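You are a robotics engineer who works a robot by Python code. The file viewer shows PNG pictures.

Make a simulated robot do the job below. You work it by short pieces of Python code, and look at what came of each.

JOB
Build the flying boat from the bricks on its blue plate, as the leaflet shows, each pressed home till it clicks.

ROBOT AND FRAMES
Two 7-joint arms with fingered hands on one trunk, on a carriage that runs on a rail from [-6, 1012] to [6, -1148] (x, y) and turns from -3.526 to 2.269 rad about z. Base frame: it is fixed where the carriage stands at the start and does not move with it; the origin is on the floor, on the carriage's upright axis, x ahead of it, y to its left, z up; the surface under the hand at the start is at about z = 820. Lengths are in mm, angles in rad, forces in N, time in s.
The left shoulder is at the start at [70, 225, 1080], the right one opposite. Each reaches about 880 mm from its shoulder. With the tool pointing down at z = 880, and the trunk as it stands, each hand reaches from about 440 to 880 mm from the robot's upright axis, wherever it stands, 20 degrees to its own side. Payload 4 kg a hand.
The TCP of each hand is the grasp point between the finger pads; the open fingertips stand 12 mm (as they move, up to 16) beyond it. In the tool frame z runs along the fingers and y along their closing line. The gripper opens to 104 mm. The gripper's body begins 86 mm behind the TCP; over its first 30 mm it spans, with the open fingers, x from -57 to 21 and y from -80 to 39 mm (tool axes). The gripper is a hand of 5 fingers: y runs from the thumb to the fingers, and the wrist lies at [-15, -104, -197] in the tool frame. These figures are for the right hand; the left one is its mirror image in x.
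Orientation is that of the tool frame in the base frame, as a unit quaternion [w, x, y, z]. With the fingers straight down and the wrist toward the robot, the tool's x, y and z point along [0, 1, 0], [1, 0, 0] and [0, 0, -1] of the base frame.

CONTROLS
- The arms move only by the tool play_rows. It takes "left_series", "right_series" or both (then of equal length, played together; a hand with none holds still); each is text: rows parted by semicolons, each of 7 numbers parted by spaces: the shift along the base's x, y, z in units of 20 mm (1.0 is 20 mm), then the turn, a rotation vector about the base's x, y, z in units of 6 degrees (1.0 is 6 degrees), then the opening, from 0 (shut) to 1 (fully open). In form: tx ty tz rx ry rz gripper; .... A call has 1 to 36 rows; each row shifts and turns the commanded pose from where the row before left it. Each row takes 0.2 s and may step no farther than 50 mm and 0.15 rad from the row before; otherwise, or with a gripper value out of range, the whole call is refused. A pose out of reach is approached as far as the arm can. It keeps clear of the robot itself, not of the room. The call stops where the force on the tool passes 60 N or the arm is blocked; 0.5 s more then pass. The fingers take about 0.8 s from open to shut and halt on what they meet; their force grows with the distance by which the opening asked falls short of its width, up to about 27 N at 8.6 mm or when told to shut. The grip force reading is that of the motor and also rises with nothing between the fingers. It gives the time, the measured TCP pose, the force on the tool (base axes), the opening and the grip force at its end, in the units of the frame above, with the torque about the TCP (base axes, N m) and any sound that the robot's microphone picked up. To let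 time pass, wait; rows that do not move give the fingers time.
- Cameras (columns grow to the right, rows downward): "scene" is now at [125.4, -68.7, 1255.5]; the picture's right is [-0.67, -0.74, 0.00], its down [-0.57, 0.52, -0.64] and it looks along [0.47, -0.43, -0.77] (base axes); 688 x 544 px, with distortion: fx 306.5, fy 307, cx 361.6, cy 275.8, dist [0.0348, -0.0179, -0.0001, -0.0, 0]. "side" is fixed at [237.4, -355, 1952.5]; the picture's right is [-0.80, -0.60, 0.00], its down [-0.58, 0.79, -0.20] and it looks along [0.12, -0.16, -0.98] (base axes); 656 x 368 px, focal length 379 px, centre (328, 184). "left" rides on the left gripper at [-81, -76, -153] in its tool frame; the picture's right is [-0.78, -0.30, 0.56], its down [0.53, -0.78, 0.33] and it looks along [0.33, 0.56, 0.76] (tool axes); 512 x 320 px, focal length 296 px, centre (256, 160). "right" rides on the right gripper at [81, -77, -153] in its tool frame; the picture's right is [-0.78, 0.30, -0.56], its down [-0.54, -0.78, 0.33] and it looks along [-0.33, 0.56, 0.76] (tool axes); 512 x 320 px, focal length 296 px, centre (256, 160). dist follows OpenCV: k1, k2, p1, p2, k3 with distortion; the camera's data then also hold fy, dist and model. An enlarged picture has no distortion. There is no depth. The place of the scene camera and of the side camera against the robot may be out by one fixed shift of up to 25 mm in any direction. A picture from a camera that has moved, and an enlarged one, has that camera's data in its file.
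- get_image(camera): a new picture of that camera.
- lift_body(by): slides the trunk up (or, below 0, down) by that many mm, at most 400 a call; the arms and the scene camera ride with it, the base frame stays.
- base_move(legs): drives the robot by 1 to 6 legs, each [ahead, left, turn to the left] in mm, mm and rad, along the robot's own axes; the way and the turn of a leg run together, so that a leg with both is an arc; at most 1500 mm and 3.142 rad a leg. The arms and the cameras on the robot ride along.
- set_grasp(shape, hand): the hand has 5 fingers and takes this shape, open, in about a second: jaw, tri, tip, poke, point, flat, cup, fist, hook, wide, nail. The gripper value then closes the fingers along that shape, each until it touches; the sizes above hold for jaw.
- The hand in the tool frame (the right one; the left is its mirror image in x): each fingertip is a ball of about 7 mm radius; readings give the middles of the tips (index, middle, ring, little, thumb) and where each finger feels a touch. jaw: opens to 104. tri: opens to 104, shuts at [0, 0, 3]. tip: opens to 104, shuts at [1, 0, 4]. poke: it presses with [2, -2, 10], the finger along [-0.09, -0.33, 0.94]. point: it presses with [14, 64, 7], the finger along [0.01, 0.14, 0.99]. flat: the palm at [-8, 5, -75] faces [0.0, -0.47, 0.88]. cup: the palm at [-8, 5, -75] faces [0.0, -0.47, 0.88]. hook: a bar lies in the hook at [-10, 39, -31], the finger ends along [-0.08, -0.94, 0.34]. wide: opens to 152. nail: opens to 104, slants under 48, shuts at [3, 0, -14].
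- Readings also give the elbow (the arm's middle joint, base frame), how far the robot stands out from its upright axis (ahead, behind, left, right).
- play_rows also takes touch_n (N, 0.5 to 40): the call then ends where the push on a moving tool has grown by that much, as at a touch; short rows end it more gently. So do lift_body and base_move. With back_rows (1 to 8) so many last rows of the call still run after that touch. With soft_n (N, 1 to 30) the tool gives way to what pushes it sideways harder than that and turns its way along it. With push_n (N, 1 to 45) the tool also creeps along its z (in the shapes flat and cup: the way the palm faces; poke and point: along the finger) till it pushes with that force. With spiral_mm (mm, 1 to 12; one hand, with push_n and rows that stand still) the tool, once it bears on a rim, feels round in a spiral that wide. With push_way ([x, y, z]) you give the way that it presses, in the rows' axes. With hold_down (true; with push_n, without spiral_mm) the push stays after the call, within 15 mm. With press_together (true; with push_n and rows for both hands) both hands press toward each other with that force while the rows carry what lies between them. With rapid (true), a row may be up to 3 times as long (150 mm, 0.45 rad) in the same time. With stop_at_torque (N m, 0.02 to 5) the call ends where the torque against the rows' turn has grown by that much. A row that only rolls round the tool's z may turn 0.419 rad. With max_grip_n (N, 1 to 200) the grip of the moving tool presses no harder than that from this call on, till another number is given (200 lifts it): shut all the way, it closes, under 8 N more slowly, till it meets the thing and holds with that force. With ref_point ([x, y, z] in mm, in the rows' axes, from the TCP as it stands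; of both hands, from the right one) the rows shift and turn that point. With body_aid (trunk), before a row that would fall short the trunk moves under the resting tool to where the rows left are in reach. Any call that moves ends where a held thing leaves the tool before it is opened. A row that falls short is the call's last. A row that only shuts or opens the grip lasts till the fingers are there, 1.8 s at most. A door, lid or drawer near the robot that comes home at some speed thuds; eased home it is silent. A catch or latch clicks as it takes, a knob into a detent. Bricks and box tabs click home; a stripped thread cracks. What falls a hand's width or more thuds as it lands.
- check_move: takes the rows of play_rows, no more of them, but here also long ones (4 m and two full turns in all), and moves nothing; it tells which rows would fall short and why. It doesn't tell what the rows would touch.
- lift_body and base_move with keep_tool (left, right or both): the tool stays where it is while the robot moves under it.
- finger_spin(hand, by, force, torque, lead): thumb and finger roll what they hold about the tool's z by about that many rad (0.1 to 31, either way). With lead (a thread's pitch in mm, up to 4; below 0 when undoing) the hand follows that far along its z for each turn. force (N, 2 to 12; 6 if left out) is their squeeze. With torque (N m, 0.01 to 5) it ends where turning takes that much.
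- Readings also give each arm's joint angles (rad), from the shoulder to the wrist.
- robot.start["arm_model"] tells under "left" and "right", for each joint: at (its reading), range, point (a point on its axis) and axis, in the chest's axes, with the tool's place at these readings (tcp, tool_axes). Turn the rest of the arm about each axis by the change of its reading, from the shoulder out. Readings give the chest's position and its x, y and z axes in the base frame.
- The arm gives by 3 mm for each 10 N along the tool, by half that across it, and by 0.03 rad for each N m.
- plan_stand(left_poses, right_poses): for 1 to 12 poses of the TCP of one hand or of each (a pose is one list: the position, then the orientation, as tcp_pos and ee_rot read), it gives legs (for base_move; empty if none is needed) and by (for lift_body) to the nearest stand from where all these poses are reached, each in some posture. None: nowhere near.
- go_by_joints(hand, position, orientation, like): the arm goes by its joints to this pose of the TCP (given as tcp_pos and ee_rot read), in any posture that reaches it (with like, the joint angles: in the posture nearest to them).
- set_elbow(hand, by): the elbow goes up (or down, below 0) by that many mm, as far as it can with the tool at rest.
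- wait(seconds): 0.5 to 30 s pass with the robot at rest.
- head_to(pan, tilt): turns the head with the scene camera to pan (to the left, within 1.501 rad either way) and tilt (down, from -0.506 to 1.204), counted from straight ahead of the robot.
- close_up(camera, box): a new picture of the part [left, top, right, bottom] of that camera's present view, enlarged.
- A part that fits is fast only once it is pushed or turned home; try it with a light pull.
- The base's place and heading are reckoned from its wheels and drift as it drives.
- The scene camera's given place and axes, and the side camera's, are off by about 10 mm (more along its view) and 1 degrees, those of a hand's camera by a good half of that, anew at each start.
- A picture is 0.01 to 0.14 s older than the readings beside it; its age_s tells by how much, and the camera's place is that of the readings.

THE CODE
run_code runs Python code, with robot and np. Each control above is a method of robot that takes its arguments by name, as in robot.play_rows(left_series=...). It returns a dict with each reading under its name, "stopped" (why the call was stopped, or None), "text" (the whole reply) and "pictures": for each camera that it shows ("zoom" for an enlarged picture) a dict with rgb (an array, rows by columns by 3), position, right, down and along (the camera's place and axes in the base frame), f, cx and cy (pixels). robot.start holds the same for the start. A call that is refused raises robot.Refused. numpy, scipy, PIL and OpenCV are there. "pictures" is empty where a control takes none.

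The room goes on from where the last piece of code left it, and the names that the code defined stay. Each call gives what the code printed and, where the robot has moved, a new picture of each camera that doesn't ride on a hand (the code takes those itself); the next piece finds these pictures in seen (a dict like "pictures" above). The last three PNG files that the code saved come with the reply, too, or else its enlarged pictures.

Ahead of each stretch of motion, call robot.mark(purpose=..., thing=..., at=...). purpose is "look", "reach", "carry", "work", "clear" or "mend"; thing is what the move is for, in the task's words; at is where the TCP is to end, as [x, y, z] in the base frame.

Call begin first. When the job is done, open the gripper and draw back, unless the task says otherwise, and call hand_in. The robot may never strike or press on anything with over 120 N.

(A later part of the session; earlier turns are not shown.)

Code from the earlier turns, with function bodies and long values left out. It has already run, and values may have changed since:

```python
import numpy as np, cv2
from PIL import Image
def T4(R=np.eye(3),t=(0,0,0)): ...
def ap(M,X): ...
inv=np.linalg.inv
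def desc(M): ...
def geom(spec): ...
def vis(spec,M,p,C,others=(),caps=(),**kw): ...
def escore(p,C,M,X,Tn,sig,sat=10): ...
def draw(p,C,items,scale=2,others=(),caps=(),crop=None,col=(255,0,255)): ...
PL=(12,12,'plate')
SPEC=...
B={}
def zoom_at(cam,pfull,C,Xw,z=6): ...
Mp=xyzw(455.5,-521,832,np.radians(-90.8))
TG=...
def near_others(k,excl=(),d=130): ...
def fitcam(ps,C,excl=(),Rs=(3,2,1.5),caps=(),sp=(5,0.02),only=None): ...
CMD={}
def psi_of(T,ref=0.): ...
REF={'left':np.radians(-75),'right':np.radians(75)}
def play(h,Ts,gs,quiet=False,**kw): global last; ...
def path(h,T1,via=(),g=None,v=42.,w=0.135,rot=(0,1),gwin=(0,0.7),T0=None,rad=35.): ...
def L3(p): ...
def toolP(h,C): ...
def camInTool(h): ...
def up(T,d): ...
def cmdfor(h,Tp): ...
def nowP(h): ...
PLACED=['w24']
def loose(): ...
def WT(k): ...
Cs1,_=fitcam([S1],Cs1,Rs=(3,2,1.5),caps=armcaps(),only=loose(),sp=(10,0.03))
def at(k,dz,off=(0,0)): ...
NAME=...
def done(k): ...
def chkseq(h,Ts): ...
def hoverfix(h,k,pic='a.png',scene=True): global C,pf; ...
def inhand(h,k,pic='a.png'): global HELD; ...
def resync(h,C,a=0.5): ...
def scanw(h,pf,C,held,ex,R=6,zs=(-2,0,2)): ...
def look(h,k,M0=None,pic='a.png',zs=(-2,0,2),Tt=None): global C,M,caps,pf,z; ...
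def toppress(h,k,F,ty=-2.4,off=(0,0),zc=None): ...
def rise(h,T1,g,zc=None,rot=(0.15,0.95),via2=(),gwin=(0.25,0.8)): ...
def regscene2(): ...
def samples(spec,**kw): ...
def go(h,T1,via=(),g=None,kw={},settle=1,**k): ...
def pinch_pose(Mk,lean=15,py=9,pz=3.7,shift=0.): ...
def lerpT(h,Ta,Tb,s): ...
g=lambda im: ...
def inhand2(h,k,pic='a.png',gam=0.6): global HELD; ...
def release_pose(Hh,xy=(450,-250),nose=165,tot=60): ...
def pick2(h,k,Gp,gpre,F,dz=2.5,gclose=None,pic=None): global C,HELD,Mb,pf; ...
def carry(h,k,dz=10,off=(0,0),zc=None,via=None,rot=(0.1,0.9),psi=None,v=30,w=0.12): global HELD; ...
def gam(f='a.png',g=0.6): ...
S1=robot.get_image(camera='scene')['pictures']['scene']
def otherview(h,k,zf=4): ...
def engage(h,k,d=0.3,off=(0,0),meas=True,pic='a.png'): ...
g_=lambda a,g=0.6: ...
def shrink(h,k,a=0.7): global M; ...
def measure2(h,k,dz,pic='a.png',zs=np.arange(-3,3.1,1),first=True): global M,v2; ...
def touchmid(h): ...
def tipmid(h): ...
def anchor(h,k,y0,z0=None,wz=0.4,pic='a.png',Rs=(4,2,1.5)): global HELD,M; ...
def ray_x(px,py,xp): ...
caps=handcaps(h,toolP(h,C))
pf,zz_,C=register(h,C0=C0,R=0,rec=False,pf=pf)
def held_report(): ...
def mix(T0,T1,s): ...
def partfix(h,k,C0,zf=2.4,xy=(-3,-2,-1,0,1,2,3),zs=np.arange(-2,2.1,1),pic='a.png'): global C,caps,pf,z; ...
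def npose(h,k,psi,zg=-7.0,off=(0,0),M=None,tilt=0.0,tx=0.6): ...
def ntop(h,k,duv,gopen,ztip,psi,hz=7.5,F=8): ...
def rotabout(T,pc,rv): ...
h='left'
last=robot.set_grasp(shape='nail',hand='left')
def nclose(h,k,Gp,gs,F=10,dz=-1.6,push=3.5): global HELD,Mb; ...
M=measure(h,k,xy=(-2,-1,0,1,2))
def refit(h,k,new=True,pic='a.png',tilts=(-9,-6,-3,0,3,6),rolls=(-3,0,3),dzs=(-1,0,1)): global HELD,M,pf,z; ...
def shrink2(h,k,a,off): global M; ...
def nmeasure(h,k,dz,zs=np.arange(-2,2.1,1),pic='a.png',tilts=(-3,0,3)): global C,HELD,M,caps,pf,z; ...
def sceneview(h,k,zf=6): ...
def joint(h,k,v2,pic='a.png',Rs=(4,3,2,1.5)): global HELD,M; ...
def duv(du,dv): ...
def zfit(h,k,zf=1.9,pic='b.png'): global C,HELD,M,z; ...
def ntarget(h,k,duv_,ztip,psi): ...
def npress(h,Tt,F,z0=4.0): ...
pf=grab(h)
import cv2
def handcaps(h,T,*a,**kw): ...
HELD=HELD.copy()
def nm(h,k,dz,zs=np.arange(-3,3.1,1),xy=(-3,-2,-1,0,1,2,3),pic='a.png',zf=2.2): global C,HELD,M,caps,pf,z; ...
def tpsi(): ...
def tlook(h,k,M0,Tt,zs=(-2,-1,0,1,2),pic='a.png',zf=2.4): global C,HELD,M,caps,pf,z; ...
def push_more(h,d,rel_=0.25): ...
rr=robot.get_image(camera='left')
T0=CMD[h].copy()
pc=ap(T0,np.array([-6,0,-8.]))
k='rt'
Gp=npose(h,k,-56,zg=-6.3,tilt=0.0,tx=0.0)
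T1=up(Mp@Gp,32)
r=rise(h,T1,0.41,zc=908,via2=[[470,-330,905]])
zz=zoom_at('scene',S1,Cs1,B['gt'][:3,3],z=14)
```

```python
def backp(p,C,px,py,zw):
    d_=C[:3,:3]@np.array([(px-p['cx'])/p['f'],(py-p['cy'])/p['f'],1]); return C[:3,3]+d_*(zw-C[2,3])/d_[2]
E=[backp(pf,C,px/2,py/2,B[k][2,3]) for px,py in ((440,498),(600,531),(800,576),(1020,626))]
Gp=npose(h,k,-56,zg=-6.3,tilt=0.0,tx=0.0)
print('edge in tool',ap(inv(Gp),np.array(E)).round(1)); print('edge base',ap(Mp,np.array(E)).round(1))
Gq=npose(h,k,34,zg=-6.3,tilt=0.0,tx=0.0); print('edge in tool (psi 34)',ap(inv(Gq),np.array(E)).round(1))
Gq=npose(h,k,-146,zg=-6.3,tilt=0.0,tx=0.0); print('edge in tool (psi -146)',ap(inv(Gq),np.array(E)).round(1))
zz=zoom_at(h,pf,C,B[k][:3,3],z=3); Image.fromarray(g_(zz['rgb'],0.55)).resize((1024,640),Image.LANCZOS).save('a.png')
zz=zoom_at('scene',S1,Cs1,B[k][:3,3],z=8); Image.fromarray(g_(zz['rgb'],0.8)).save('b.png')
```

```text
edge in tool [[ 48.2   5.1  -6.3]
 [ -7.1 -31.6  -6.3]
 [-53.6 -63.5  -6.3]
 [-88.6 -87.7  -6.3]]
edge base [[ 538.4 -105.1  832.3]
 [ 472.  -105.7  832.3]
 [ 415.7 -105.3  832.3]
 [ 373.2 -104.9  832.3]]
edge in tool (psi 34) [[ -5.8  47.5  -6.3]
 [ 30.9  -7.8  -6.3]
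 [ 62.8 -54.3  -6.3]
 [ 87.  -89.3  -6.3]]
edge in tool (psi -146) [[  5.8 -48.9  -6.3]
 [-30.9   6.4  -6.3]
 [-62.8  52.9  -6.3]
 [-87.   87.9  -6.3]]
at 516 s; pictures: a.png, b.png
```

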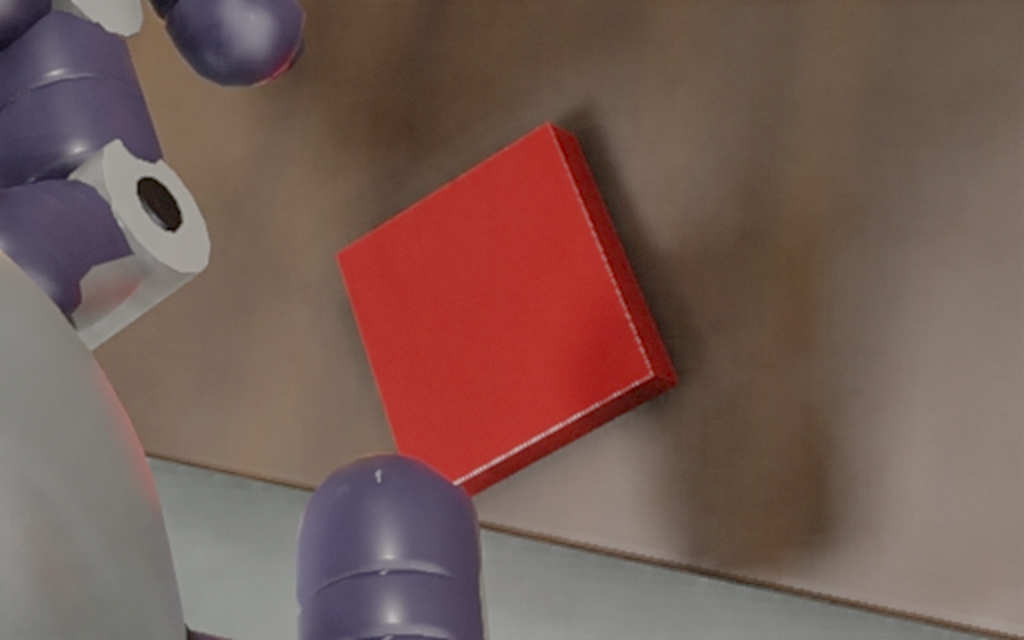

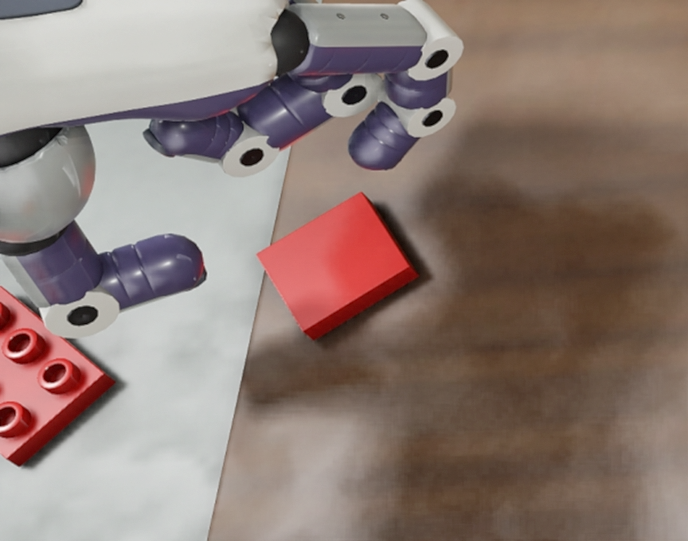

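```python
resync(h,C)
Gp=npose(h,k,-56,zg=-6.3,tilt=0.0,tx=0.0)@T4(t=(0,0.4,0))
r=go(h,cmdfor(h,up(Gp,2.6)),via=[cmdfor(h,up(Gp,12))[:3,3]],g=0.365,v=10,rad=8,gwin=(0,0.6))
partfix(h,k,up(Gp,2.2)@camInTool(h),zf=3.3,pic=None); print('want',desc(inv(B[k])@Gp))
r=nclose(h,k,Gp,[0.365,0.365,0.365],F=9,dz=-2.0,push=3.2)
if last[h+'_finger_force']>7 and 24<last[h+'_width']<31:
    robot.mark(purpose='carry',thing=NAME[k],at=L3((Mp@at(k,0))[:3,3]))
    T1=CMD[h].copy(); r=play(h,[up(T1,d_) for d_ in (3,9,18,28)],[0.0]*4); print(np.array(r[h+'_fingertips'])[[0,4]].tolist())
    inhand(h,k); inhand(h,k); held_report()
```

```text
t 519.4 stop: None | pos [495.0, -129.4, 830.3] psi -55.6 F [0.2, 0.1, 0.2] M [0.01, 0.01, 0.01] w 38.4 gf 0.1 q [1.12, 1.16, -1.76, 1.56, 2.01, -0.48, -0.99]
    left joints allow a turn about the tool's z of : [2.443, -0.175]
scan [1.37 0.   1.   1.  ] inl 0.91 tool in part pos [-0.    0.31 -1.98] yaw -179.66 tilt(zx,zy) -0.08 -0.54
want pos [ 0.   1.1 -6.3] yaw 180.00 tilt(zx,zy) 0.00 0.00
t 522.6 stop: None | pos [495.7, -128.6, 825.2] psi -56.0 F [0.0, -0.7, 3.6] M [0.04, 0.03, 0.01] w 27.5 gf 9.1 q [1.09, 1.15, -1.73, 1.54, 2.05, -0.48, -1.05]
    left_mean force : [0.21, -0.01, 2.63]
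    left_touch : [[-1.9, 15.5, -10.4], None, None, None, [0.0, -16.0, -9.7]]
    right_mean force : [-0.11, 0.19, -0.06]
    left joints allow a turn about the tool's z of : [2.443, -0.175]
[[-2.1, 20.1, -14.1], [-1.7, -22.0, -15.0]]
held fit n 175 inl 0.97 med 0.17 sd [0.185 0.153 0.29 ] [0.242 0.246 0.141]
  moved in hand pos [ 0.68  1.33 -0.69] yaw -0.10 tilt(zx,zy) -0.12 -0.04 | tool in brick [-0.699 -0.232 -6.605]
pos [-0.68  0.23 -6.61] yaw -179.90 tilt(zx,zy) 0.12 -0.04
touch in part [[1.2, 15.3, 3.8], [-0.7, -16.2, 3.1]] tips [[1.4, 19.9, 7.5], [1.1, -22.2, 8.4]]
t 524.7 stop: None | pos [496.5, -128.8, 850.7] psi -56.0 F [0.4, 0.3, -0.1] M [-0.01, 0.03, 0.04] w 26.7 gf 9.2 q [1.14, 1.2, -1.73, 1.61, 1.99, -0.52, -0.97]
    left_touch : [[-0.5, 14.9, -10.4], None, None, None, [-0.1, -16.1, -8.7]]
    left joints allow a turn about the tool's z of : [2.618, -0.175]
[[-2.1, 20.1, -14.1], [-1.7, -22.0, -15.0]]
held fit n 176 inl 0.96 med 0.16 sd [0.157 0.163 0.287] [0.275 0.265 0.127]
  moved in hand pos [-0.22 -0.27 -1.02] yaw 0.23 tilt(zx,zy) 4.89 -0.57 | tool in brick [ 0.    -0.017 -5.603]
held fit n 177 inl 0.98 med 0.15 sd [0.145 0.154 0.282] [0.278 0.263 0.134]
  moved in hand pos [ 0.03  0.12 -0.07] yaw 0.24 tilt(zx,zy) -0.01 0.07 | tool in brick [-0.034 -0.126 -5.533]
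pos [-0.49  0.07 -5.51] yaw 179.62 tilt(zx,zy) -4.76 -0.55
touch in part [[-0.3, 14.9, 4.7], [-0.8, -16.1, 3.3]] tips [[1.0, 20.1, 8.5], [0.3, -22.0, 9.8]]
at 527 s; pictures: scene, side, a.png
```

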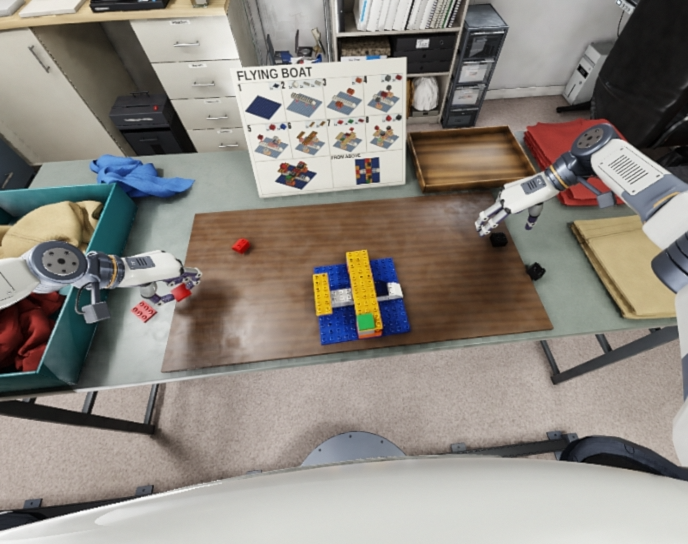

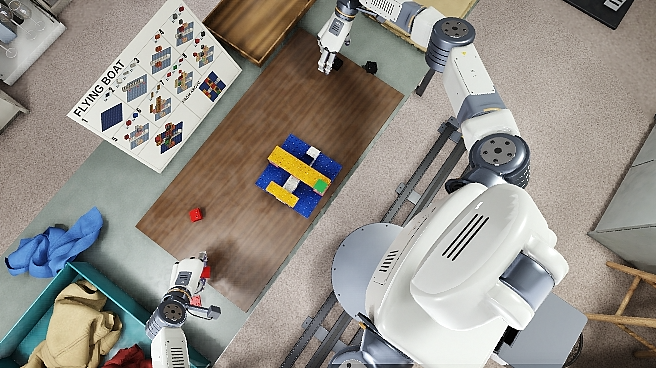

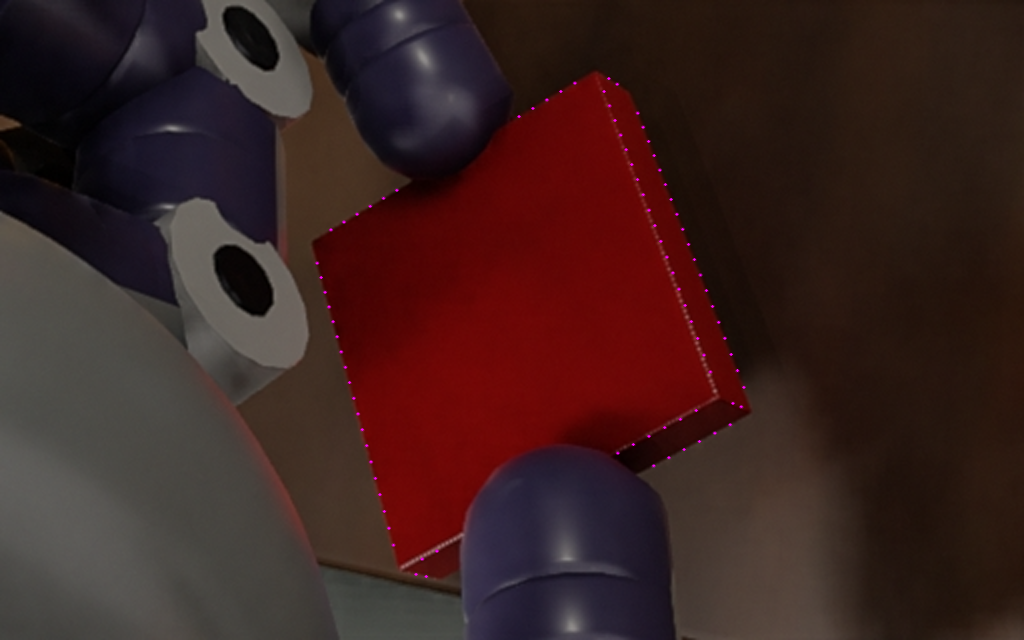

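```python
pv=ap(HELD,(0,0,3.5)); HELD=rotabout(HELD,pv,np.radians([0,3,0])); print(desc(HELD))
r=carry(h,k,dz=10.5,zc=904,psi=-87,via=[[500,-150,880],[515,-330,904]],v=26,w=0.09)
nm(h,k,10.5,zs=np.arange(-4,3.1,1),zf=1.7,pic=None); zfit(h,k,zf=2.4,pic='a.png'); held_report()
```

```text
pos [-0.31  0.07 -5.53] yaw 179.62 tilt(zx,zy) -7.74 -0.55
psi -56 -> -88
t 530.8 stop: None | pos [532.6, -512.3, 884.0] psi -87.6 F [-0.1, -0.5, -0.2] M [-0.03, -0.02, 0.02] w 26.1 gf 9.3 q [1.27, 0.27, -1.72, 1.22, 1.94, -0.83, -0.78]
    left_touch : [[1.1, 16.6, -9.2], None, None, None, [0.2, -16.5, -9.1]]
    left joints allow a turn about the tool's z of : [0.873, -0.349]
[[-2.0, 20.2, -13.4], [7.8, -1.9, -59.1], [-1.7, -22.0, -15.0]]
scan [ 1.66  0.    0.   -4.  ] left reg None n 4050 inl 0.65 sd [0.076 0.062 0.037]
inl 0.96 vs target pos [-0.12  0.64  5.48] yaw -0.72 tilt(zx,zy) 1.95 -0.97
pos [ 0.29  0.77 -4.64] yaw 90.04 tilt(zx,zy) -8.80 1.70
touch in part [[15.7, 1.6, 4.8], [-17.4, 0.5, 3.9]] tips [[19.2, -0.8, 9.6], [-23.1, -0.5, 9.9]]
cam n 1112 inl 0.78 part inl 0.92 vs target pos [0.22 0.93 4.83] yaw -0.79 tilt(zx,zy) 1.82 -2.44
cam n 697 inl 0.79 part inl 0.90 vs target pos [-0.24  0.46  5.29] yaw 1.06 tilt(zx,zy) -1.01 0.90
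pos [ 0.12  0.6  -4.4 ] yaw 88.77 tilt(zx,zy) -6.88 -1.36
touch in part [[16.1, 1.2, 4.3], [-17.0, 1.1, 5.1]] tips [[19.8, -1.5, 8.7], [-22.3, 0.0, 11.3]]
at 537 s; pictures: scene, side, a.png
```

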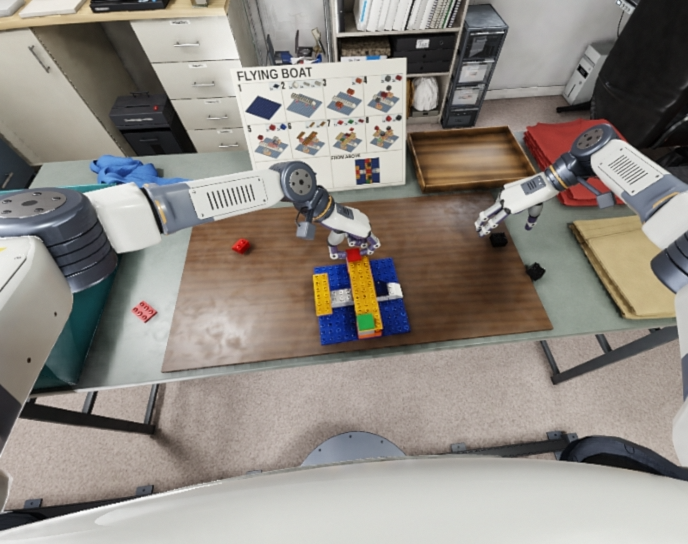

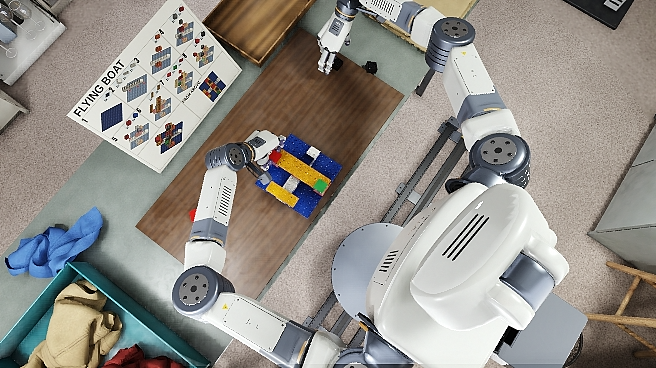

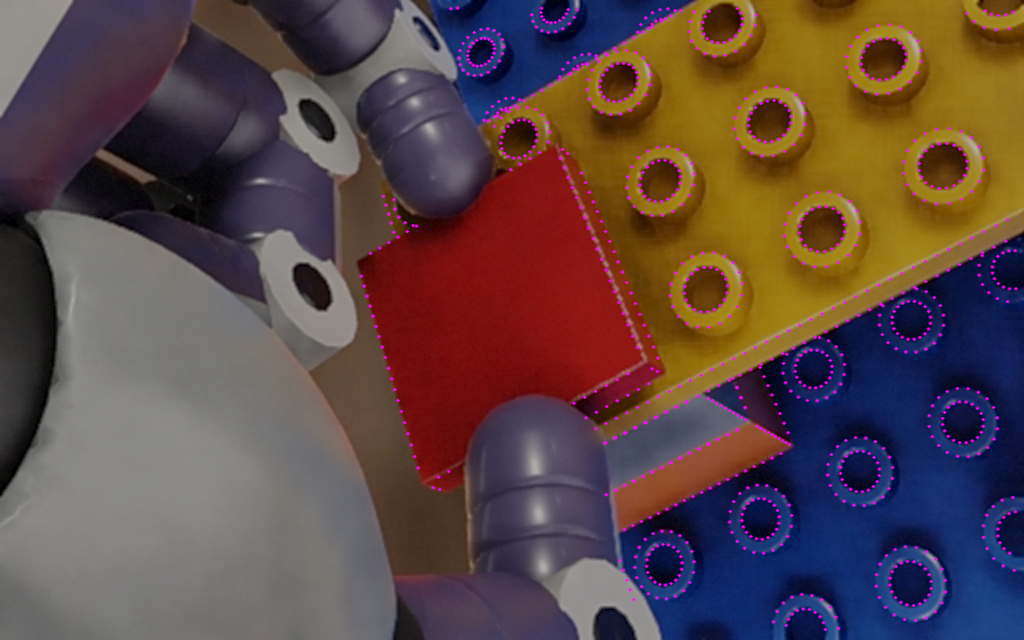

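```python
def sceneview(h,k,zf=7,w=0.85):
    cp=handcaps(h,toolP(h,C))+[(ap(toolP(h,C),p),r_) for p,r_ in (((10,0,-40),14),((10,25,-40),14),((10,-10,-90),45),((10,30,-90),40),((10,-50,-130),45),((15,-100,-190),55),((-90,-75,-155),30))]; ex=tuple(loose()); a,b,hh,_,_=geom(SPEC[k]); Mh=M
    cp2=cp+[(ap(Mh,(x,y,z_)),12.) for x in np.arange(-a+7.8,a,16) for y in np.arange(-b+7.8,b,16) for z_ in((7,17) if hh>10 else (5,))]
    zs_=zoom_at('scene',S1,Cs1,M[:3,3]*w+B['pl'][:3,3]*(1-w),z=zf)
    X,Tn,K=vis(PL,B['pl'],zs_,Cs1,near_others('pl'),cp2,nc=8,step=2)
    bb=max((escore(zs_,T4(t=(dx,dy,0))@Cs1,B['pl'],X,Tn,1.0).mean(),dx,dy) for dx in np.arange(-5,5.1,0.5) for dy in np.arange(-5,5.1,0.5))
    C2,i=fitcam([zs_],T4(t=(bb[1],bb[2],0))@Cs1,ex,Rs=(3,2,1.5),caps=cp2,sp=(1,0.003)); print('scene view',np.round(bb,2),'n',i['n'],'inl %.2f'%i['inl'])
    return (zs_,C2,cp,[(SPEC[j],B[j]) for j in PLACED])
v2=sceneview(h,k); joint(h,k,v2); zfit(h,k,zf=3.0,pic='b.png'); joint(h,k,v2,pic=None); held_report()
```

```text
scene view [ 1.51  0.   -0.5 ] n 2366 inl 0.76
joint n 362 inl 0.70 vs target pos [-1.07 -0.13  6.76] yaw 0.96 tilt(zx,zy) 0.50 -0.05
cam n 573 inl 0.77 part inl 0.96 vs target pos [-0.51  0.45  5.88] yaw 0.55 tilt(zx,zy) 0.22 -1.37
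joint n 362 inl 0.83 vs target pos [-0.89  0.14  6.55] yaw 0.54 tilt(zx,zy) 0.51 -0.82
pos [-0.38 -0.02 -5.62] yaw 89.12 tilt(zx,zy) -8.55 0.16
touch in part [[16.6, 1.7, 3.4], [-16.5, 1.3, 3.3]] tips [[20.2, -0.7, 8.0], [-22.0, 0.4, 9.4]]
at 541 s; pictures: a.png, b.png
```

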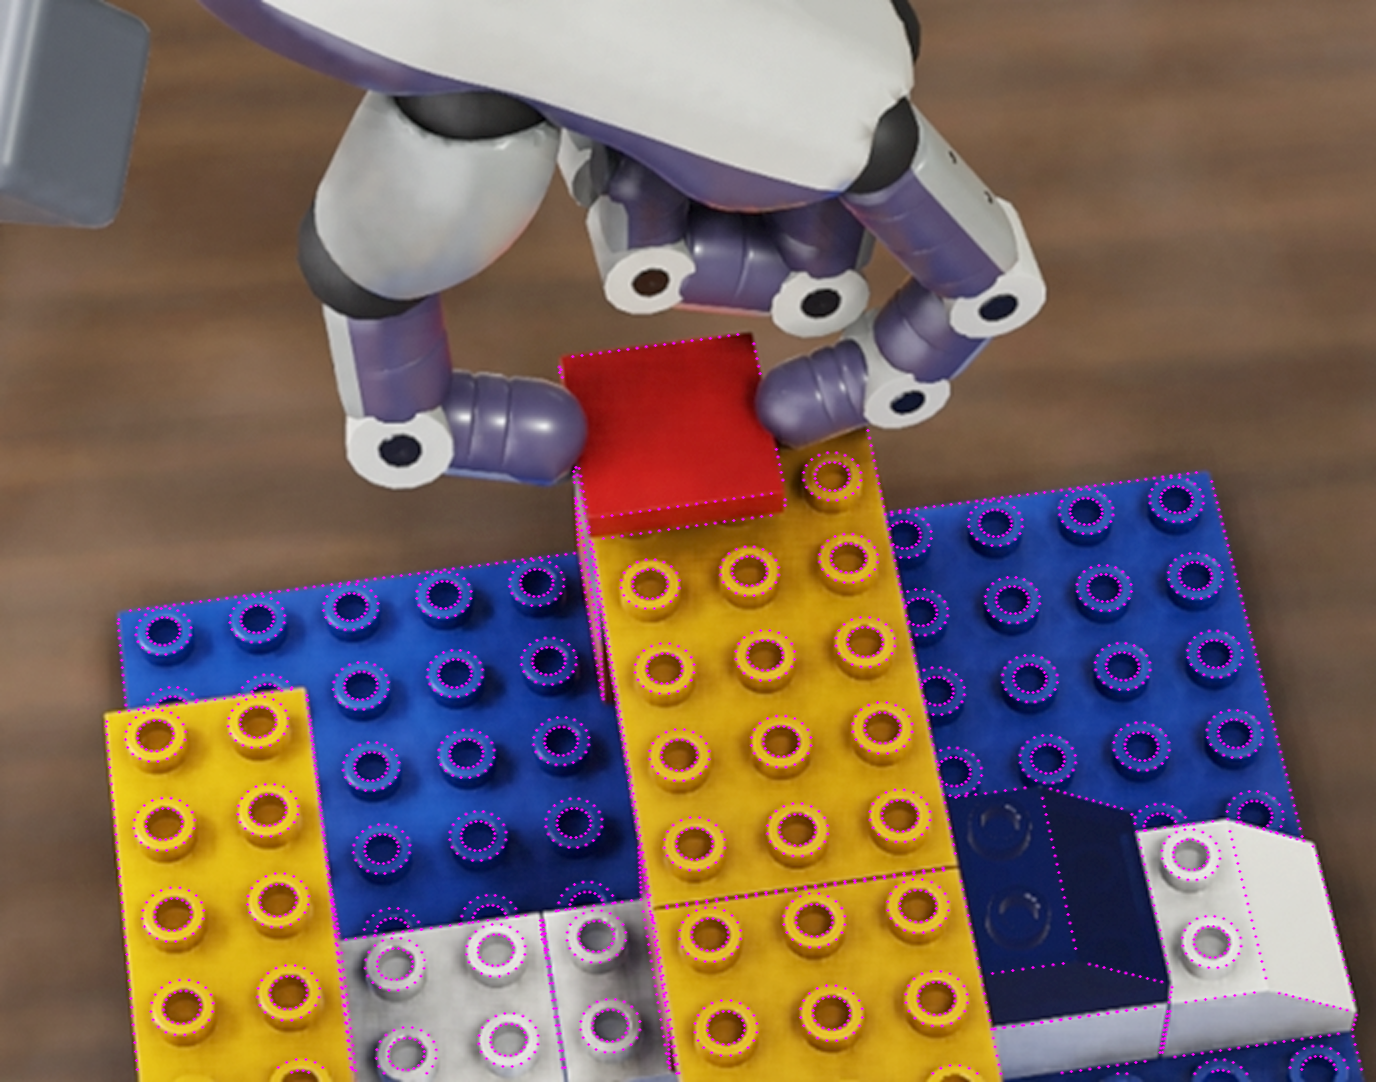

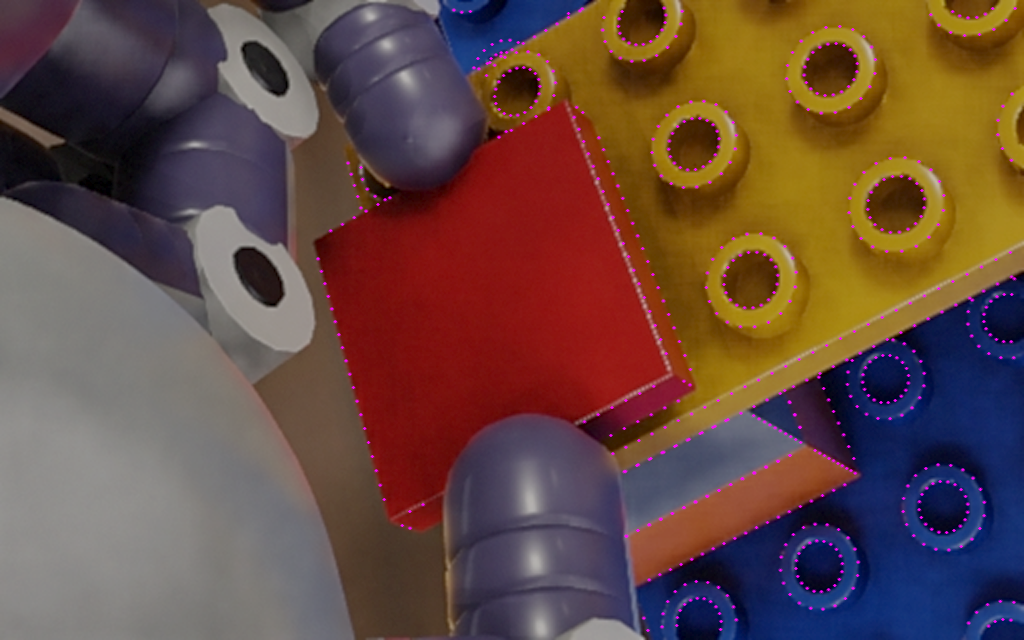

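```python
shrink(h,k,0.65)
robot.mark(purpose='work',thing=NAME[k],at=L3((Mp@at(k,0))[:3,3]))
r=play(h,[cmdfor(h,at(k,x)) for x in (5.9,5.0,3.8,2.4,1.0,0.4,0.4)],[0]*7)
nm(h,k,3.2,zs=np.arange(-2,2.1,1),xy=(-2,-1,0,1,2),zf=2.2,pic=None); zfit(h,k,zf=3.0,pic='b.png'); v2=sceneview(h,k); joint(h,k,v2,pic=None); held_report()
```

```text
t 543.0 stop: None | pos [531.6, -511.0, 880.3] psi -87.9 F [0.2, 0.3, 1.6] M [-0.02, -0.03, 0.03] w 26.6 gf 9.2 q [1.26, 0.26, -1.71, 1.19, 1.95, -0.84, -0.81]
    left_touch : [[0.2, 16.1, -9.9], None, None, None, [-0.1, -15.7, -8.1]]
    left joints allow a turn about the tool's z of : [0.873, -0.349]
scan [ 1.62  0.    0.   -1.  ] left reg None n 3952 inl 0.66 sd [0.075 0.061 0.037]
inl 0.97 vs target pos [0.56 0.39 2.34] yaw -0.11 tilt(zx,zy) 0.13 -0.04
pos [ 0.04  0.49 -5.12] yaw 89.17 tilt(zx,zy) -8.36 -0.19
touch in part [[15.6, 0.6, 4.7], [-16.2, 0.5, 3.0]] tips [[19.1, -0.4, 8.5], [-22.5, 0.1, 10.1]]
cam n 784 inl 0.80 part inl 0.92 vs target pos [0.74 0.56 1.91] yaw -0.03 tilt(zx,zy) -0.02 -0.72
cam n 568 inl 0.76 part inl 0.89 vs target pos [0.72 0.57 2.08] yaw -0.12 tilt(zx,zy) 1.10 -0.57
scene view [ 1.57  0.   -0.5 ] n 2411 inl 0.76
joint n 360 inl 0.84 vs target pos [0.15 0.13 3.  ] yaw -0.53 tilt(zx,zy) 0.08 0.37
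pos [-0.12  0.04 -5.64] yaw 89.78 tilt(zx,zy) -7.88 -0.35
touch in part [[16.1, 0.8, 4.1], [-15.7, 0.4, 2.5]] tips [[19.6, -0.2, 7.9], [-22.0, -0.2, 9.6]]
at 551 s; pictures: scene, side, b.png
```

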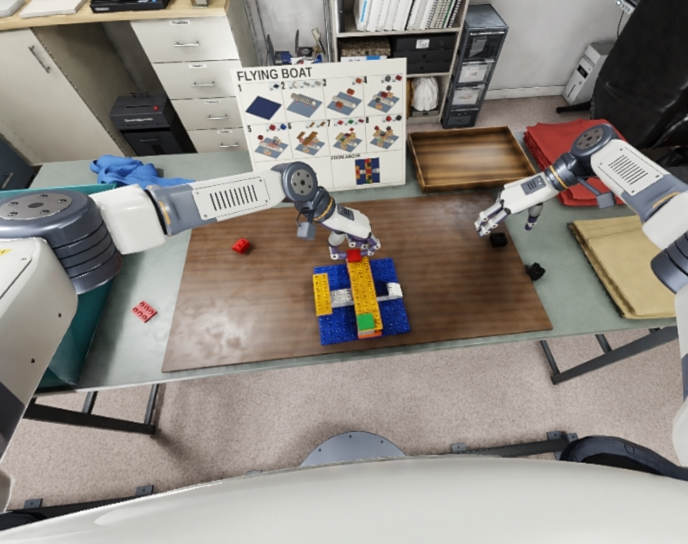

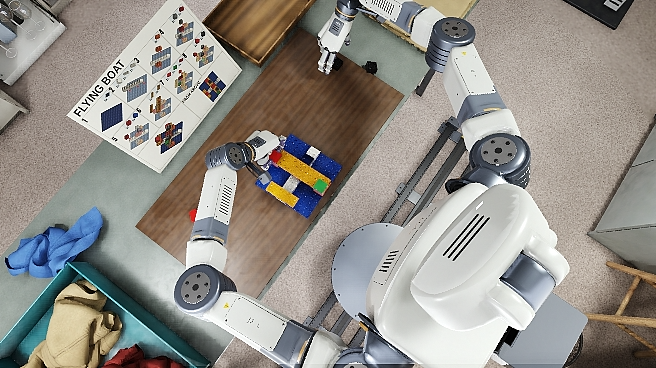

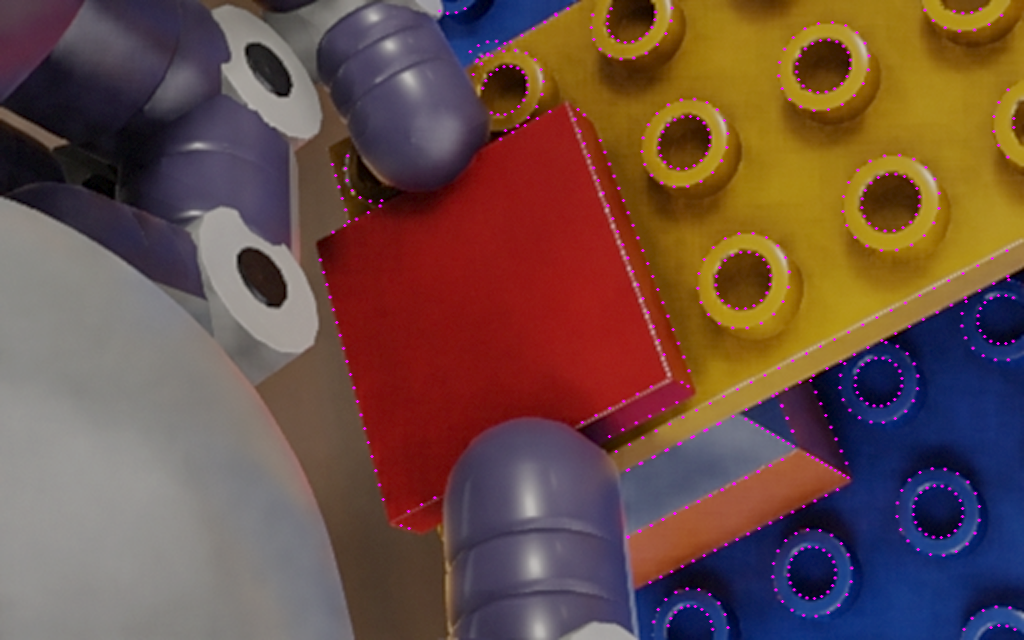

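```python
M0=WT(k).copy(); M0[2,3]+=3.0
Tt=ntop(h,k,(0,0.8),0.335,15.2,-87,hz=9,F=10)
tlook(h,k,M0,up(Tt,9)); print('tool - wanted',toolP(h,C)[:3,3]-Tt[:3,3], desc(TG[k]))
```

```text
t 557.6 stop: None | pos [539.3, -513.9, 892.2] psi -87.1 F [-1.0, 0.1, 0.0] M [0.02, -0.01, 0.0] w 0.0 gf 10.1 q [1.31, 0.31, -1.76, 1.34, 1.8, -0.7, -0.68]
    left_mean force : [-0.14, 0.26, -0.1]
    right_mean force : [-0.08, 0.03, 0.03]
    left joints allow a turn about the tool's z of : [1.396, -0.175]
[[-4.6, 2.6, -14.2], [-2.7, -6.3, -14.9]]
scan [ 1.62  0.    0.   -1.  ] left reg None n 3836 inl 0.68 sd [0.075 0.065 0.035]
cam n 777 inl 0.77 part inl 0.97 vs target pos [-0.34  0.16  4.12] yaw 0.87 tilt(zx,zy) 3.22 -2.36
tips over part [[4.6, 0.7, 23.7], [-4.3, 2.6, 24.3]]
tool - wanted [0.128 0.258 8.544] pos [ 0. 80. 51.] yaw 0.00 tilt(zx,zy) 0.00 0.00
at 562 s; pictures: scene, side, a.png
```

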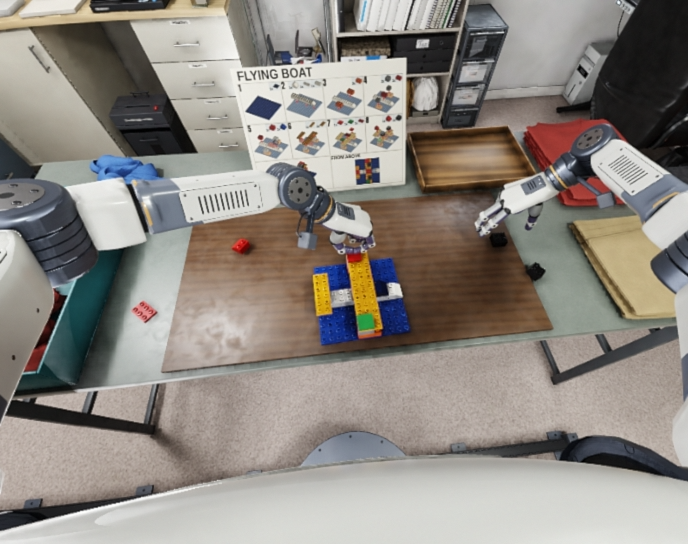

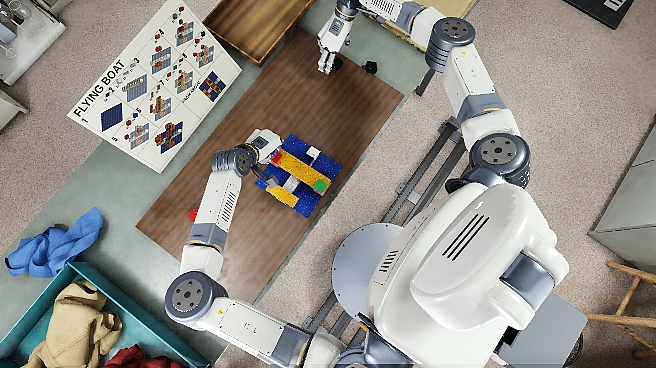

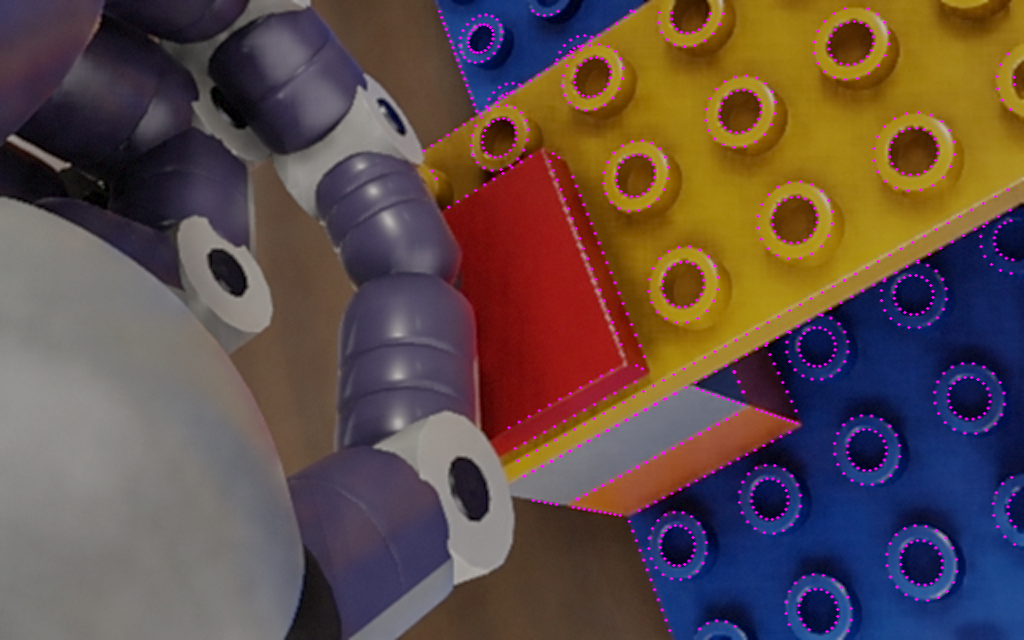

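```python
v2=sceneview(h,k); joint(h,k,v2)
zz=zoom_at('scene',S1,Cs1,WT(k)[:3,3],z=16); Image.fromarray(g_(zz['rgb'],0.8)).resize((1032,816),Image.LANCZOS).save('b.png')
```

```text
scene view [ 1.58  0.   -0.5 ] n 2407 inl 0.76
joint n 310 inl 0.84 vs target pos [-0.41  0.15  4.31] yaw 1.00 tilt(zx,zy) 3.11 -2.90
at 566 s; pictures: a.png, b.png
```

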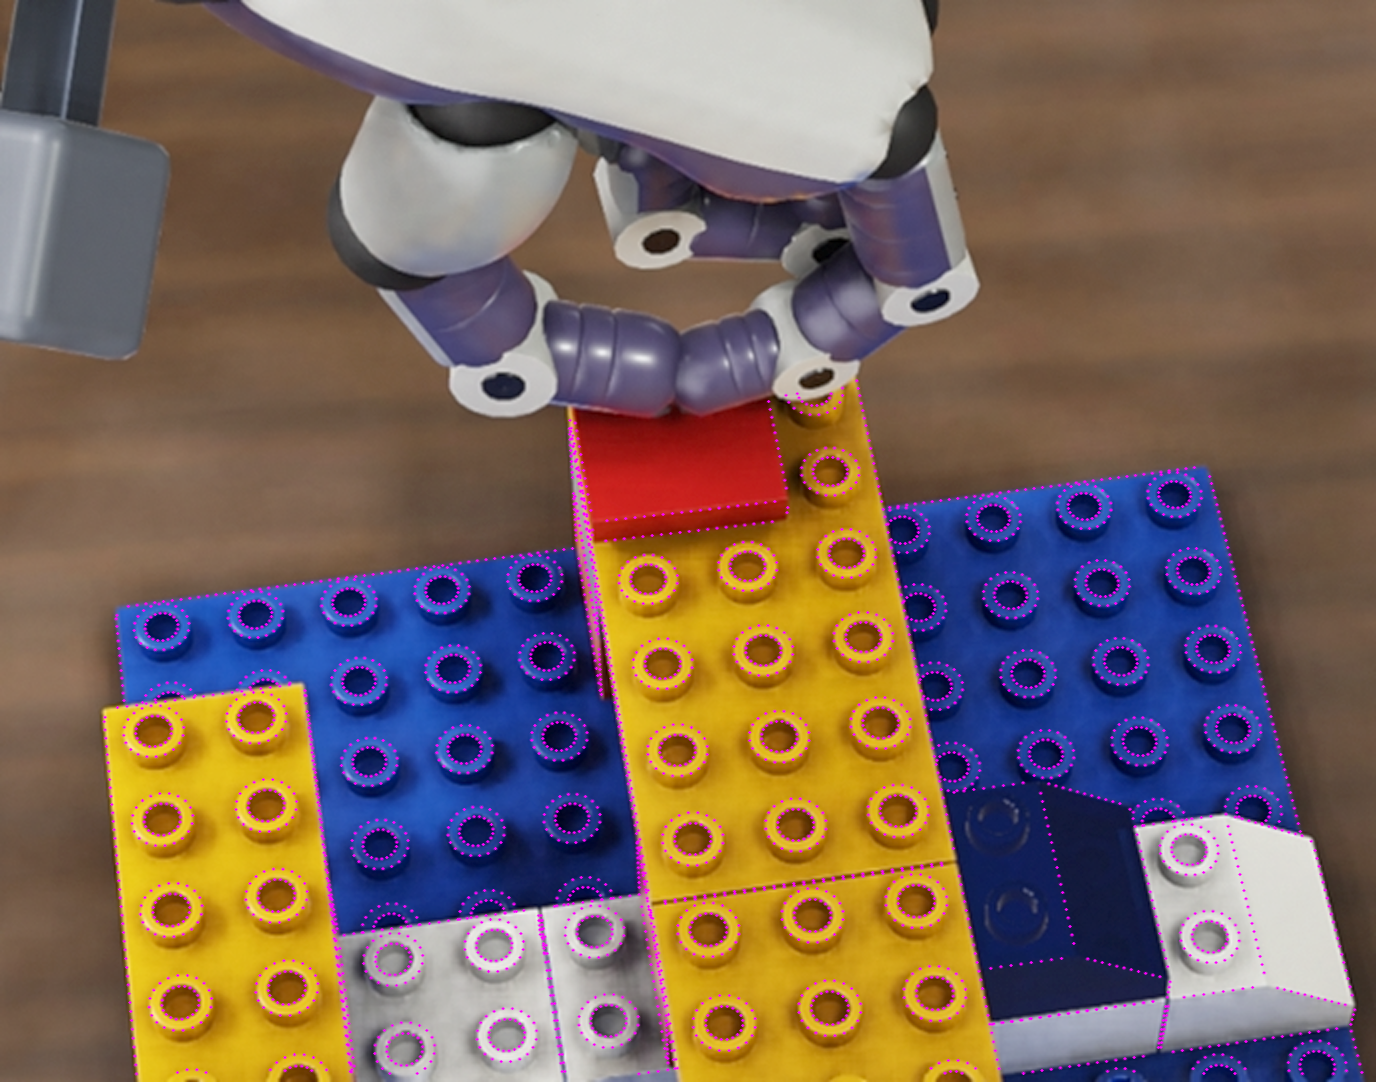

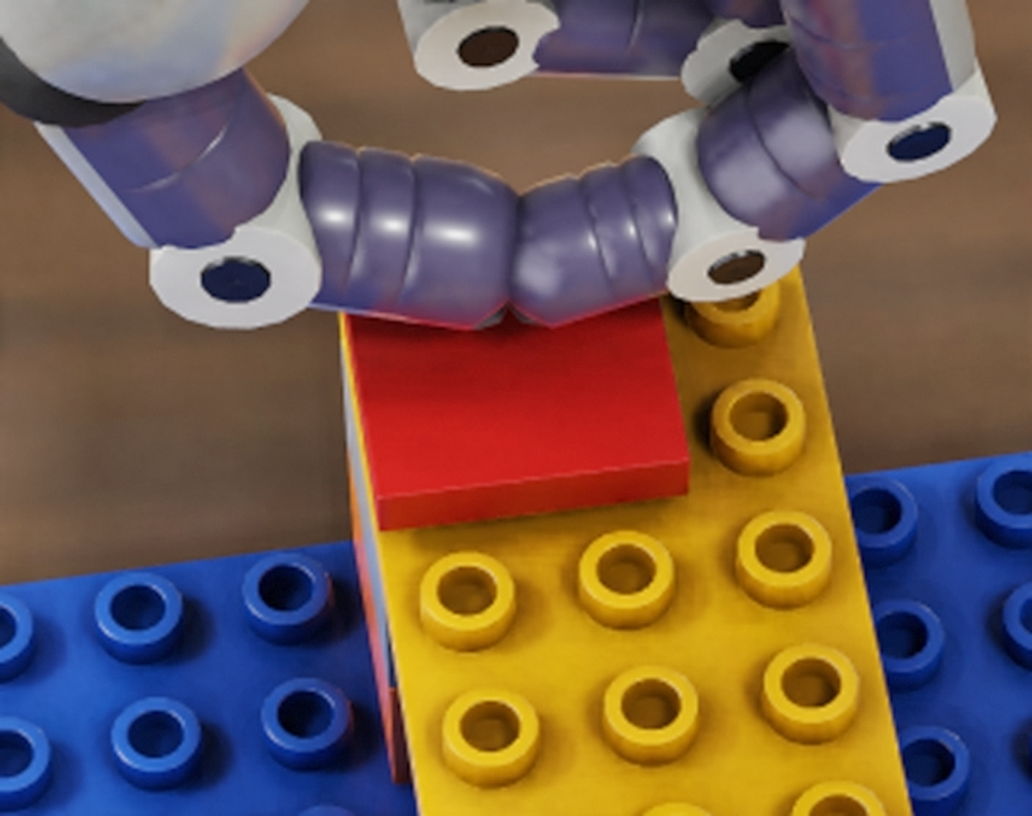

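```python
def npress(h,Tt,F,z0=4.0,hold=4,corr=0.6):
    s=1 if h=='right' else -1
    t=np.array(last[h+'_fingertips'])[[0,4]].mean(0); Tq=Tt@T4(t=(4.2*s-t[0],-2.0-t[1],0)); Tn=nowP(h); Tq[:2,3]=Tn[:2,3]+corr*(Tq[:2,3]-Tn[:2,3])
    zn=Tn[2,3]-Tt[2,3]; ds=[max(z0+1,zn-2.5),z0,z0-1.3,z0-2.6]+list(np.linspace(z0-4.2,-F*0.55,int((F*0.55+z0-4)/2.0)+1))+[-F*0.55]*hold
    r=play(h,[cmdfor(h,up(Tq,d)) for d in ds],[0]*len(ds)); print(np.array(r[h+'_fingertips'])[[0,4]].tolist()); return r
r=npress(h,Tt,25,z0=5.0,corr=0.3)
tlook(h,k,WT(k),up(Tt,0),zs=(-3,-2,-1,0,1,2,3)); v2=sceneview(h,k); joint(h,k,v2,pic=None)
```

```text
t 571.4 stop: None | pos [540.4, -513.5, 881.9] psi -87.0 F [0.7, 0.9, 17.6] M [-0.11, 0.15, 0.01] w 0.0 gf 10.5 q [1.28, 0.3, -1.75, 1.31, 1.79, -0.7, -0.71]
    left_mean force : [0.68, 1.31, 18.33]
    left_touch : [[-6.4, 1.0, -10.4], None, None, None, None]
    right_mean force : [-0.06, -0.12, -0.1]
    left joints allow a turn about the tool's z of : [1.222, -0.175]
    heard : click
[[-5.3, 1.5, -15.0], [-2.2, -6.7, -16.6]]
scan [ 1.65  0.7   1.5  -3.  ] left reg None n 3439 inl 0.65 sd [0.072 0.059 0.035]
cam n 724 inl 0.80 part inl 0.90 vs target pos [ 0.51  0.39 -0.8 ] yaw 0.28 tilt(zx,zy) 1.06 -0.46
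tips over part [[4.4, 1.2, 12.7], [-3.8, 4.3, 14.2]]
scene view [ 1.56 -0.5  -1.  ] n 2408 inl 0.76
joint n 290 inl 0.82 vs target pos [-0.25  0.19  0.78] yaw 0.71 tilt(zx,zy) 1.73 -2.70
at 578 s; pictures: scene, side, a.png
```

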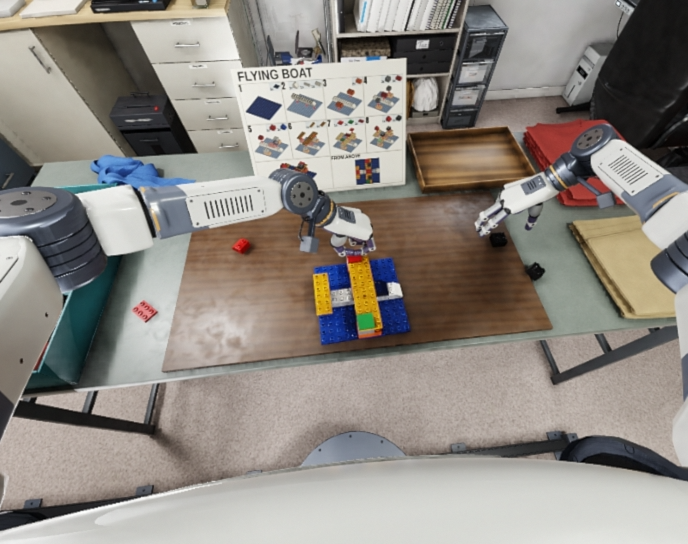

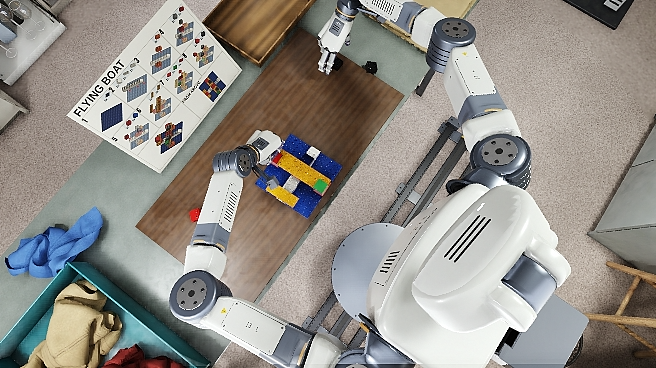

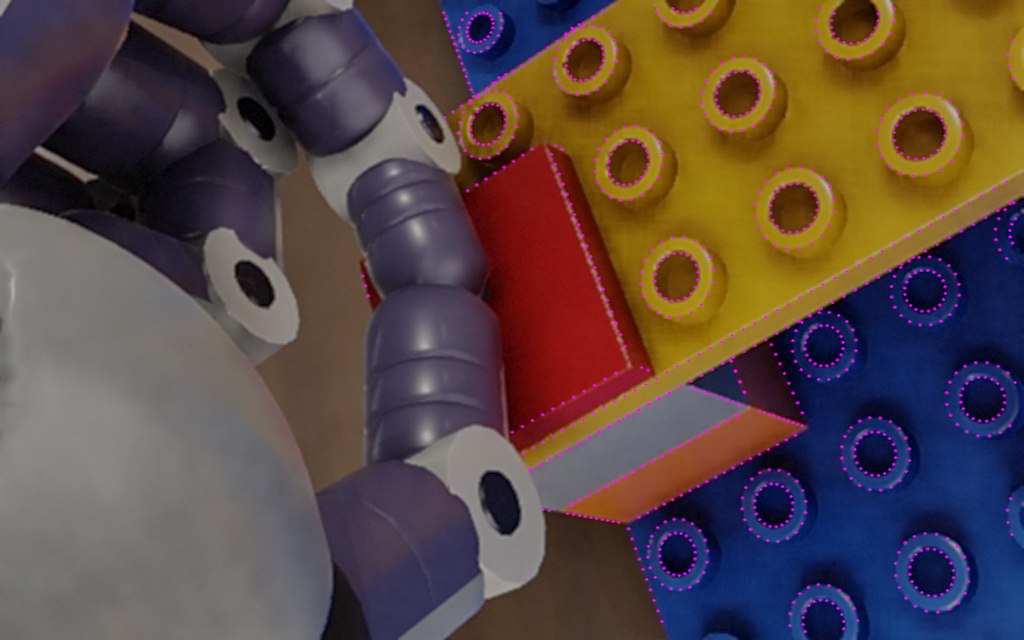

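```python
done('rt'); k='rp'
Gp=npose(h,k,-131,zg=-5.5,tilt=-0.3,tx=0.6); Gb=Mp@Gp; print(Gb[:3,3],np.degrees(psi_of(Gb,REF[h])),SPEC[k],desc(inv(B[k])@Gp))
pts={'body c1':(-21,-80,-86),'body c2':(57,-80,-86),'cam':(-90,-75,-155),'wrist':(15,-104,-197),'thumb IP':(0,-62,-22)}
for a in pts: print(a,ap(Gb,pts[a]).round(0))
S1=robot.get_image(camera='scene')['pictures']['scene']
zz=zoom_at('scene',S1,Cs1,ap(inv(Mp),(520,60,860)),z=3); im=g_(zz['rgb'],0.8).copy()
def pj(p,C,X): 
    q=ap(inv(C),X); return (p['cx']+p['f']*q[...,0]/q[...,2],p['cy']+p['f']*q[...,1]/q[...,2])
for zz_h,col in ((908,(255,0,255)),(820,(255,255,0))):
    for x in range(380,720,20):
        u_,v_=pj(zz,Cs1,ap(inv(Mp),(x,50,zz_h))); cv2.circle(im,(int(u_),int(v_)),2,col,-1)
Image.fromarray(im).resize((1032,816)).save('a.png')
T1=up(Gb,34); Ts,gs=path(h,T1,[[535,-505,915],[500,-250,905]],0.48,T0=up(CMD[h],10)); print(len(Ts),chkseq(h,Ts+[up(Gb,15),Gb]))
```

```text
[475.441 -35.536 814.421] -131.3431542022871 (3, 2, 'plate') pos [ 0.76 -0.6  -5.5 ] yaw 90.00 tilt(zx,zy) 0.30 -0.00
body c1 [513.  39. 900.]
body c2 [572. -13. 900.]
cam [458.  81. 969.]
wrist [ 557.   33. 1011.]
thumb IP [517.  11. 836.]
every row is in reach
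15 None
at 581 s; pictures: scene, side, a.png
```

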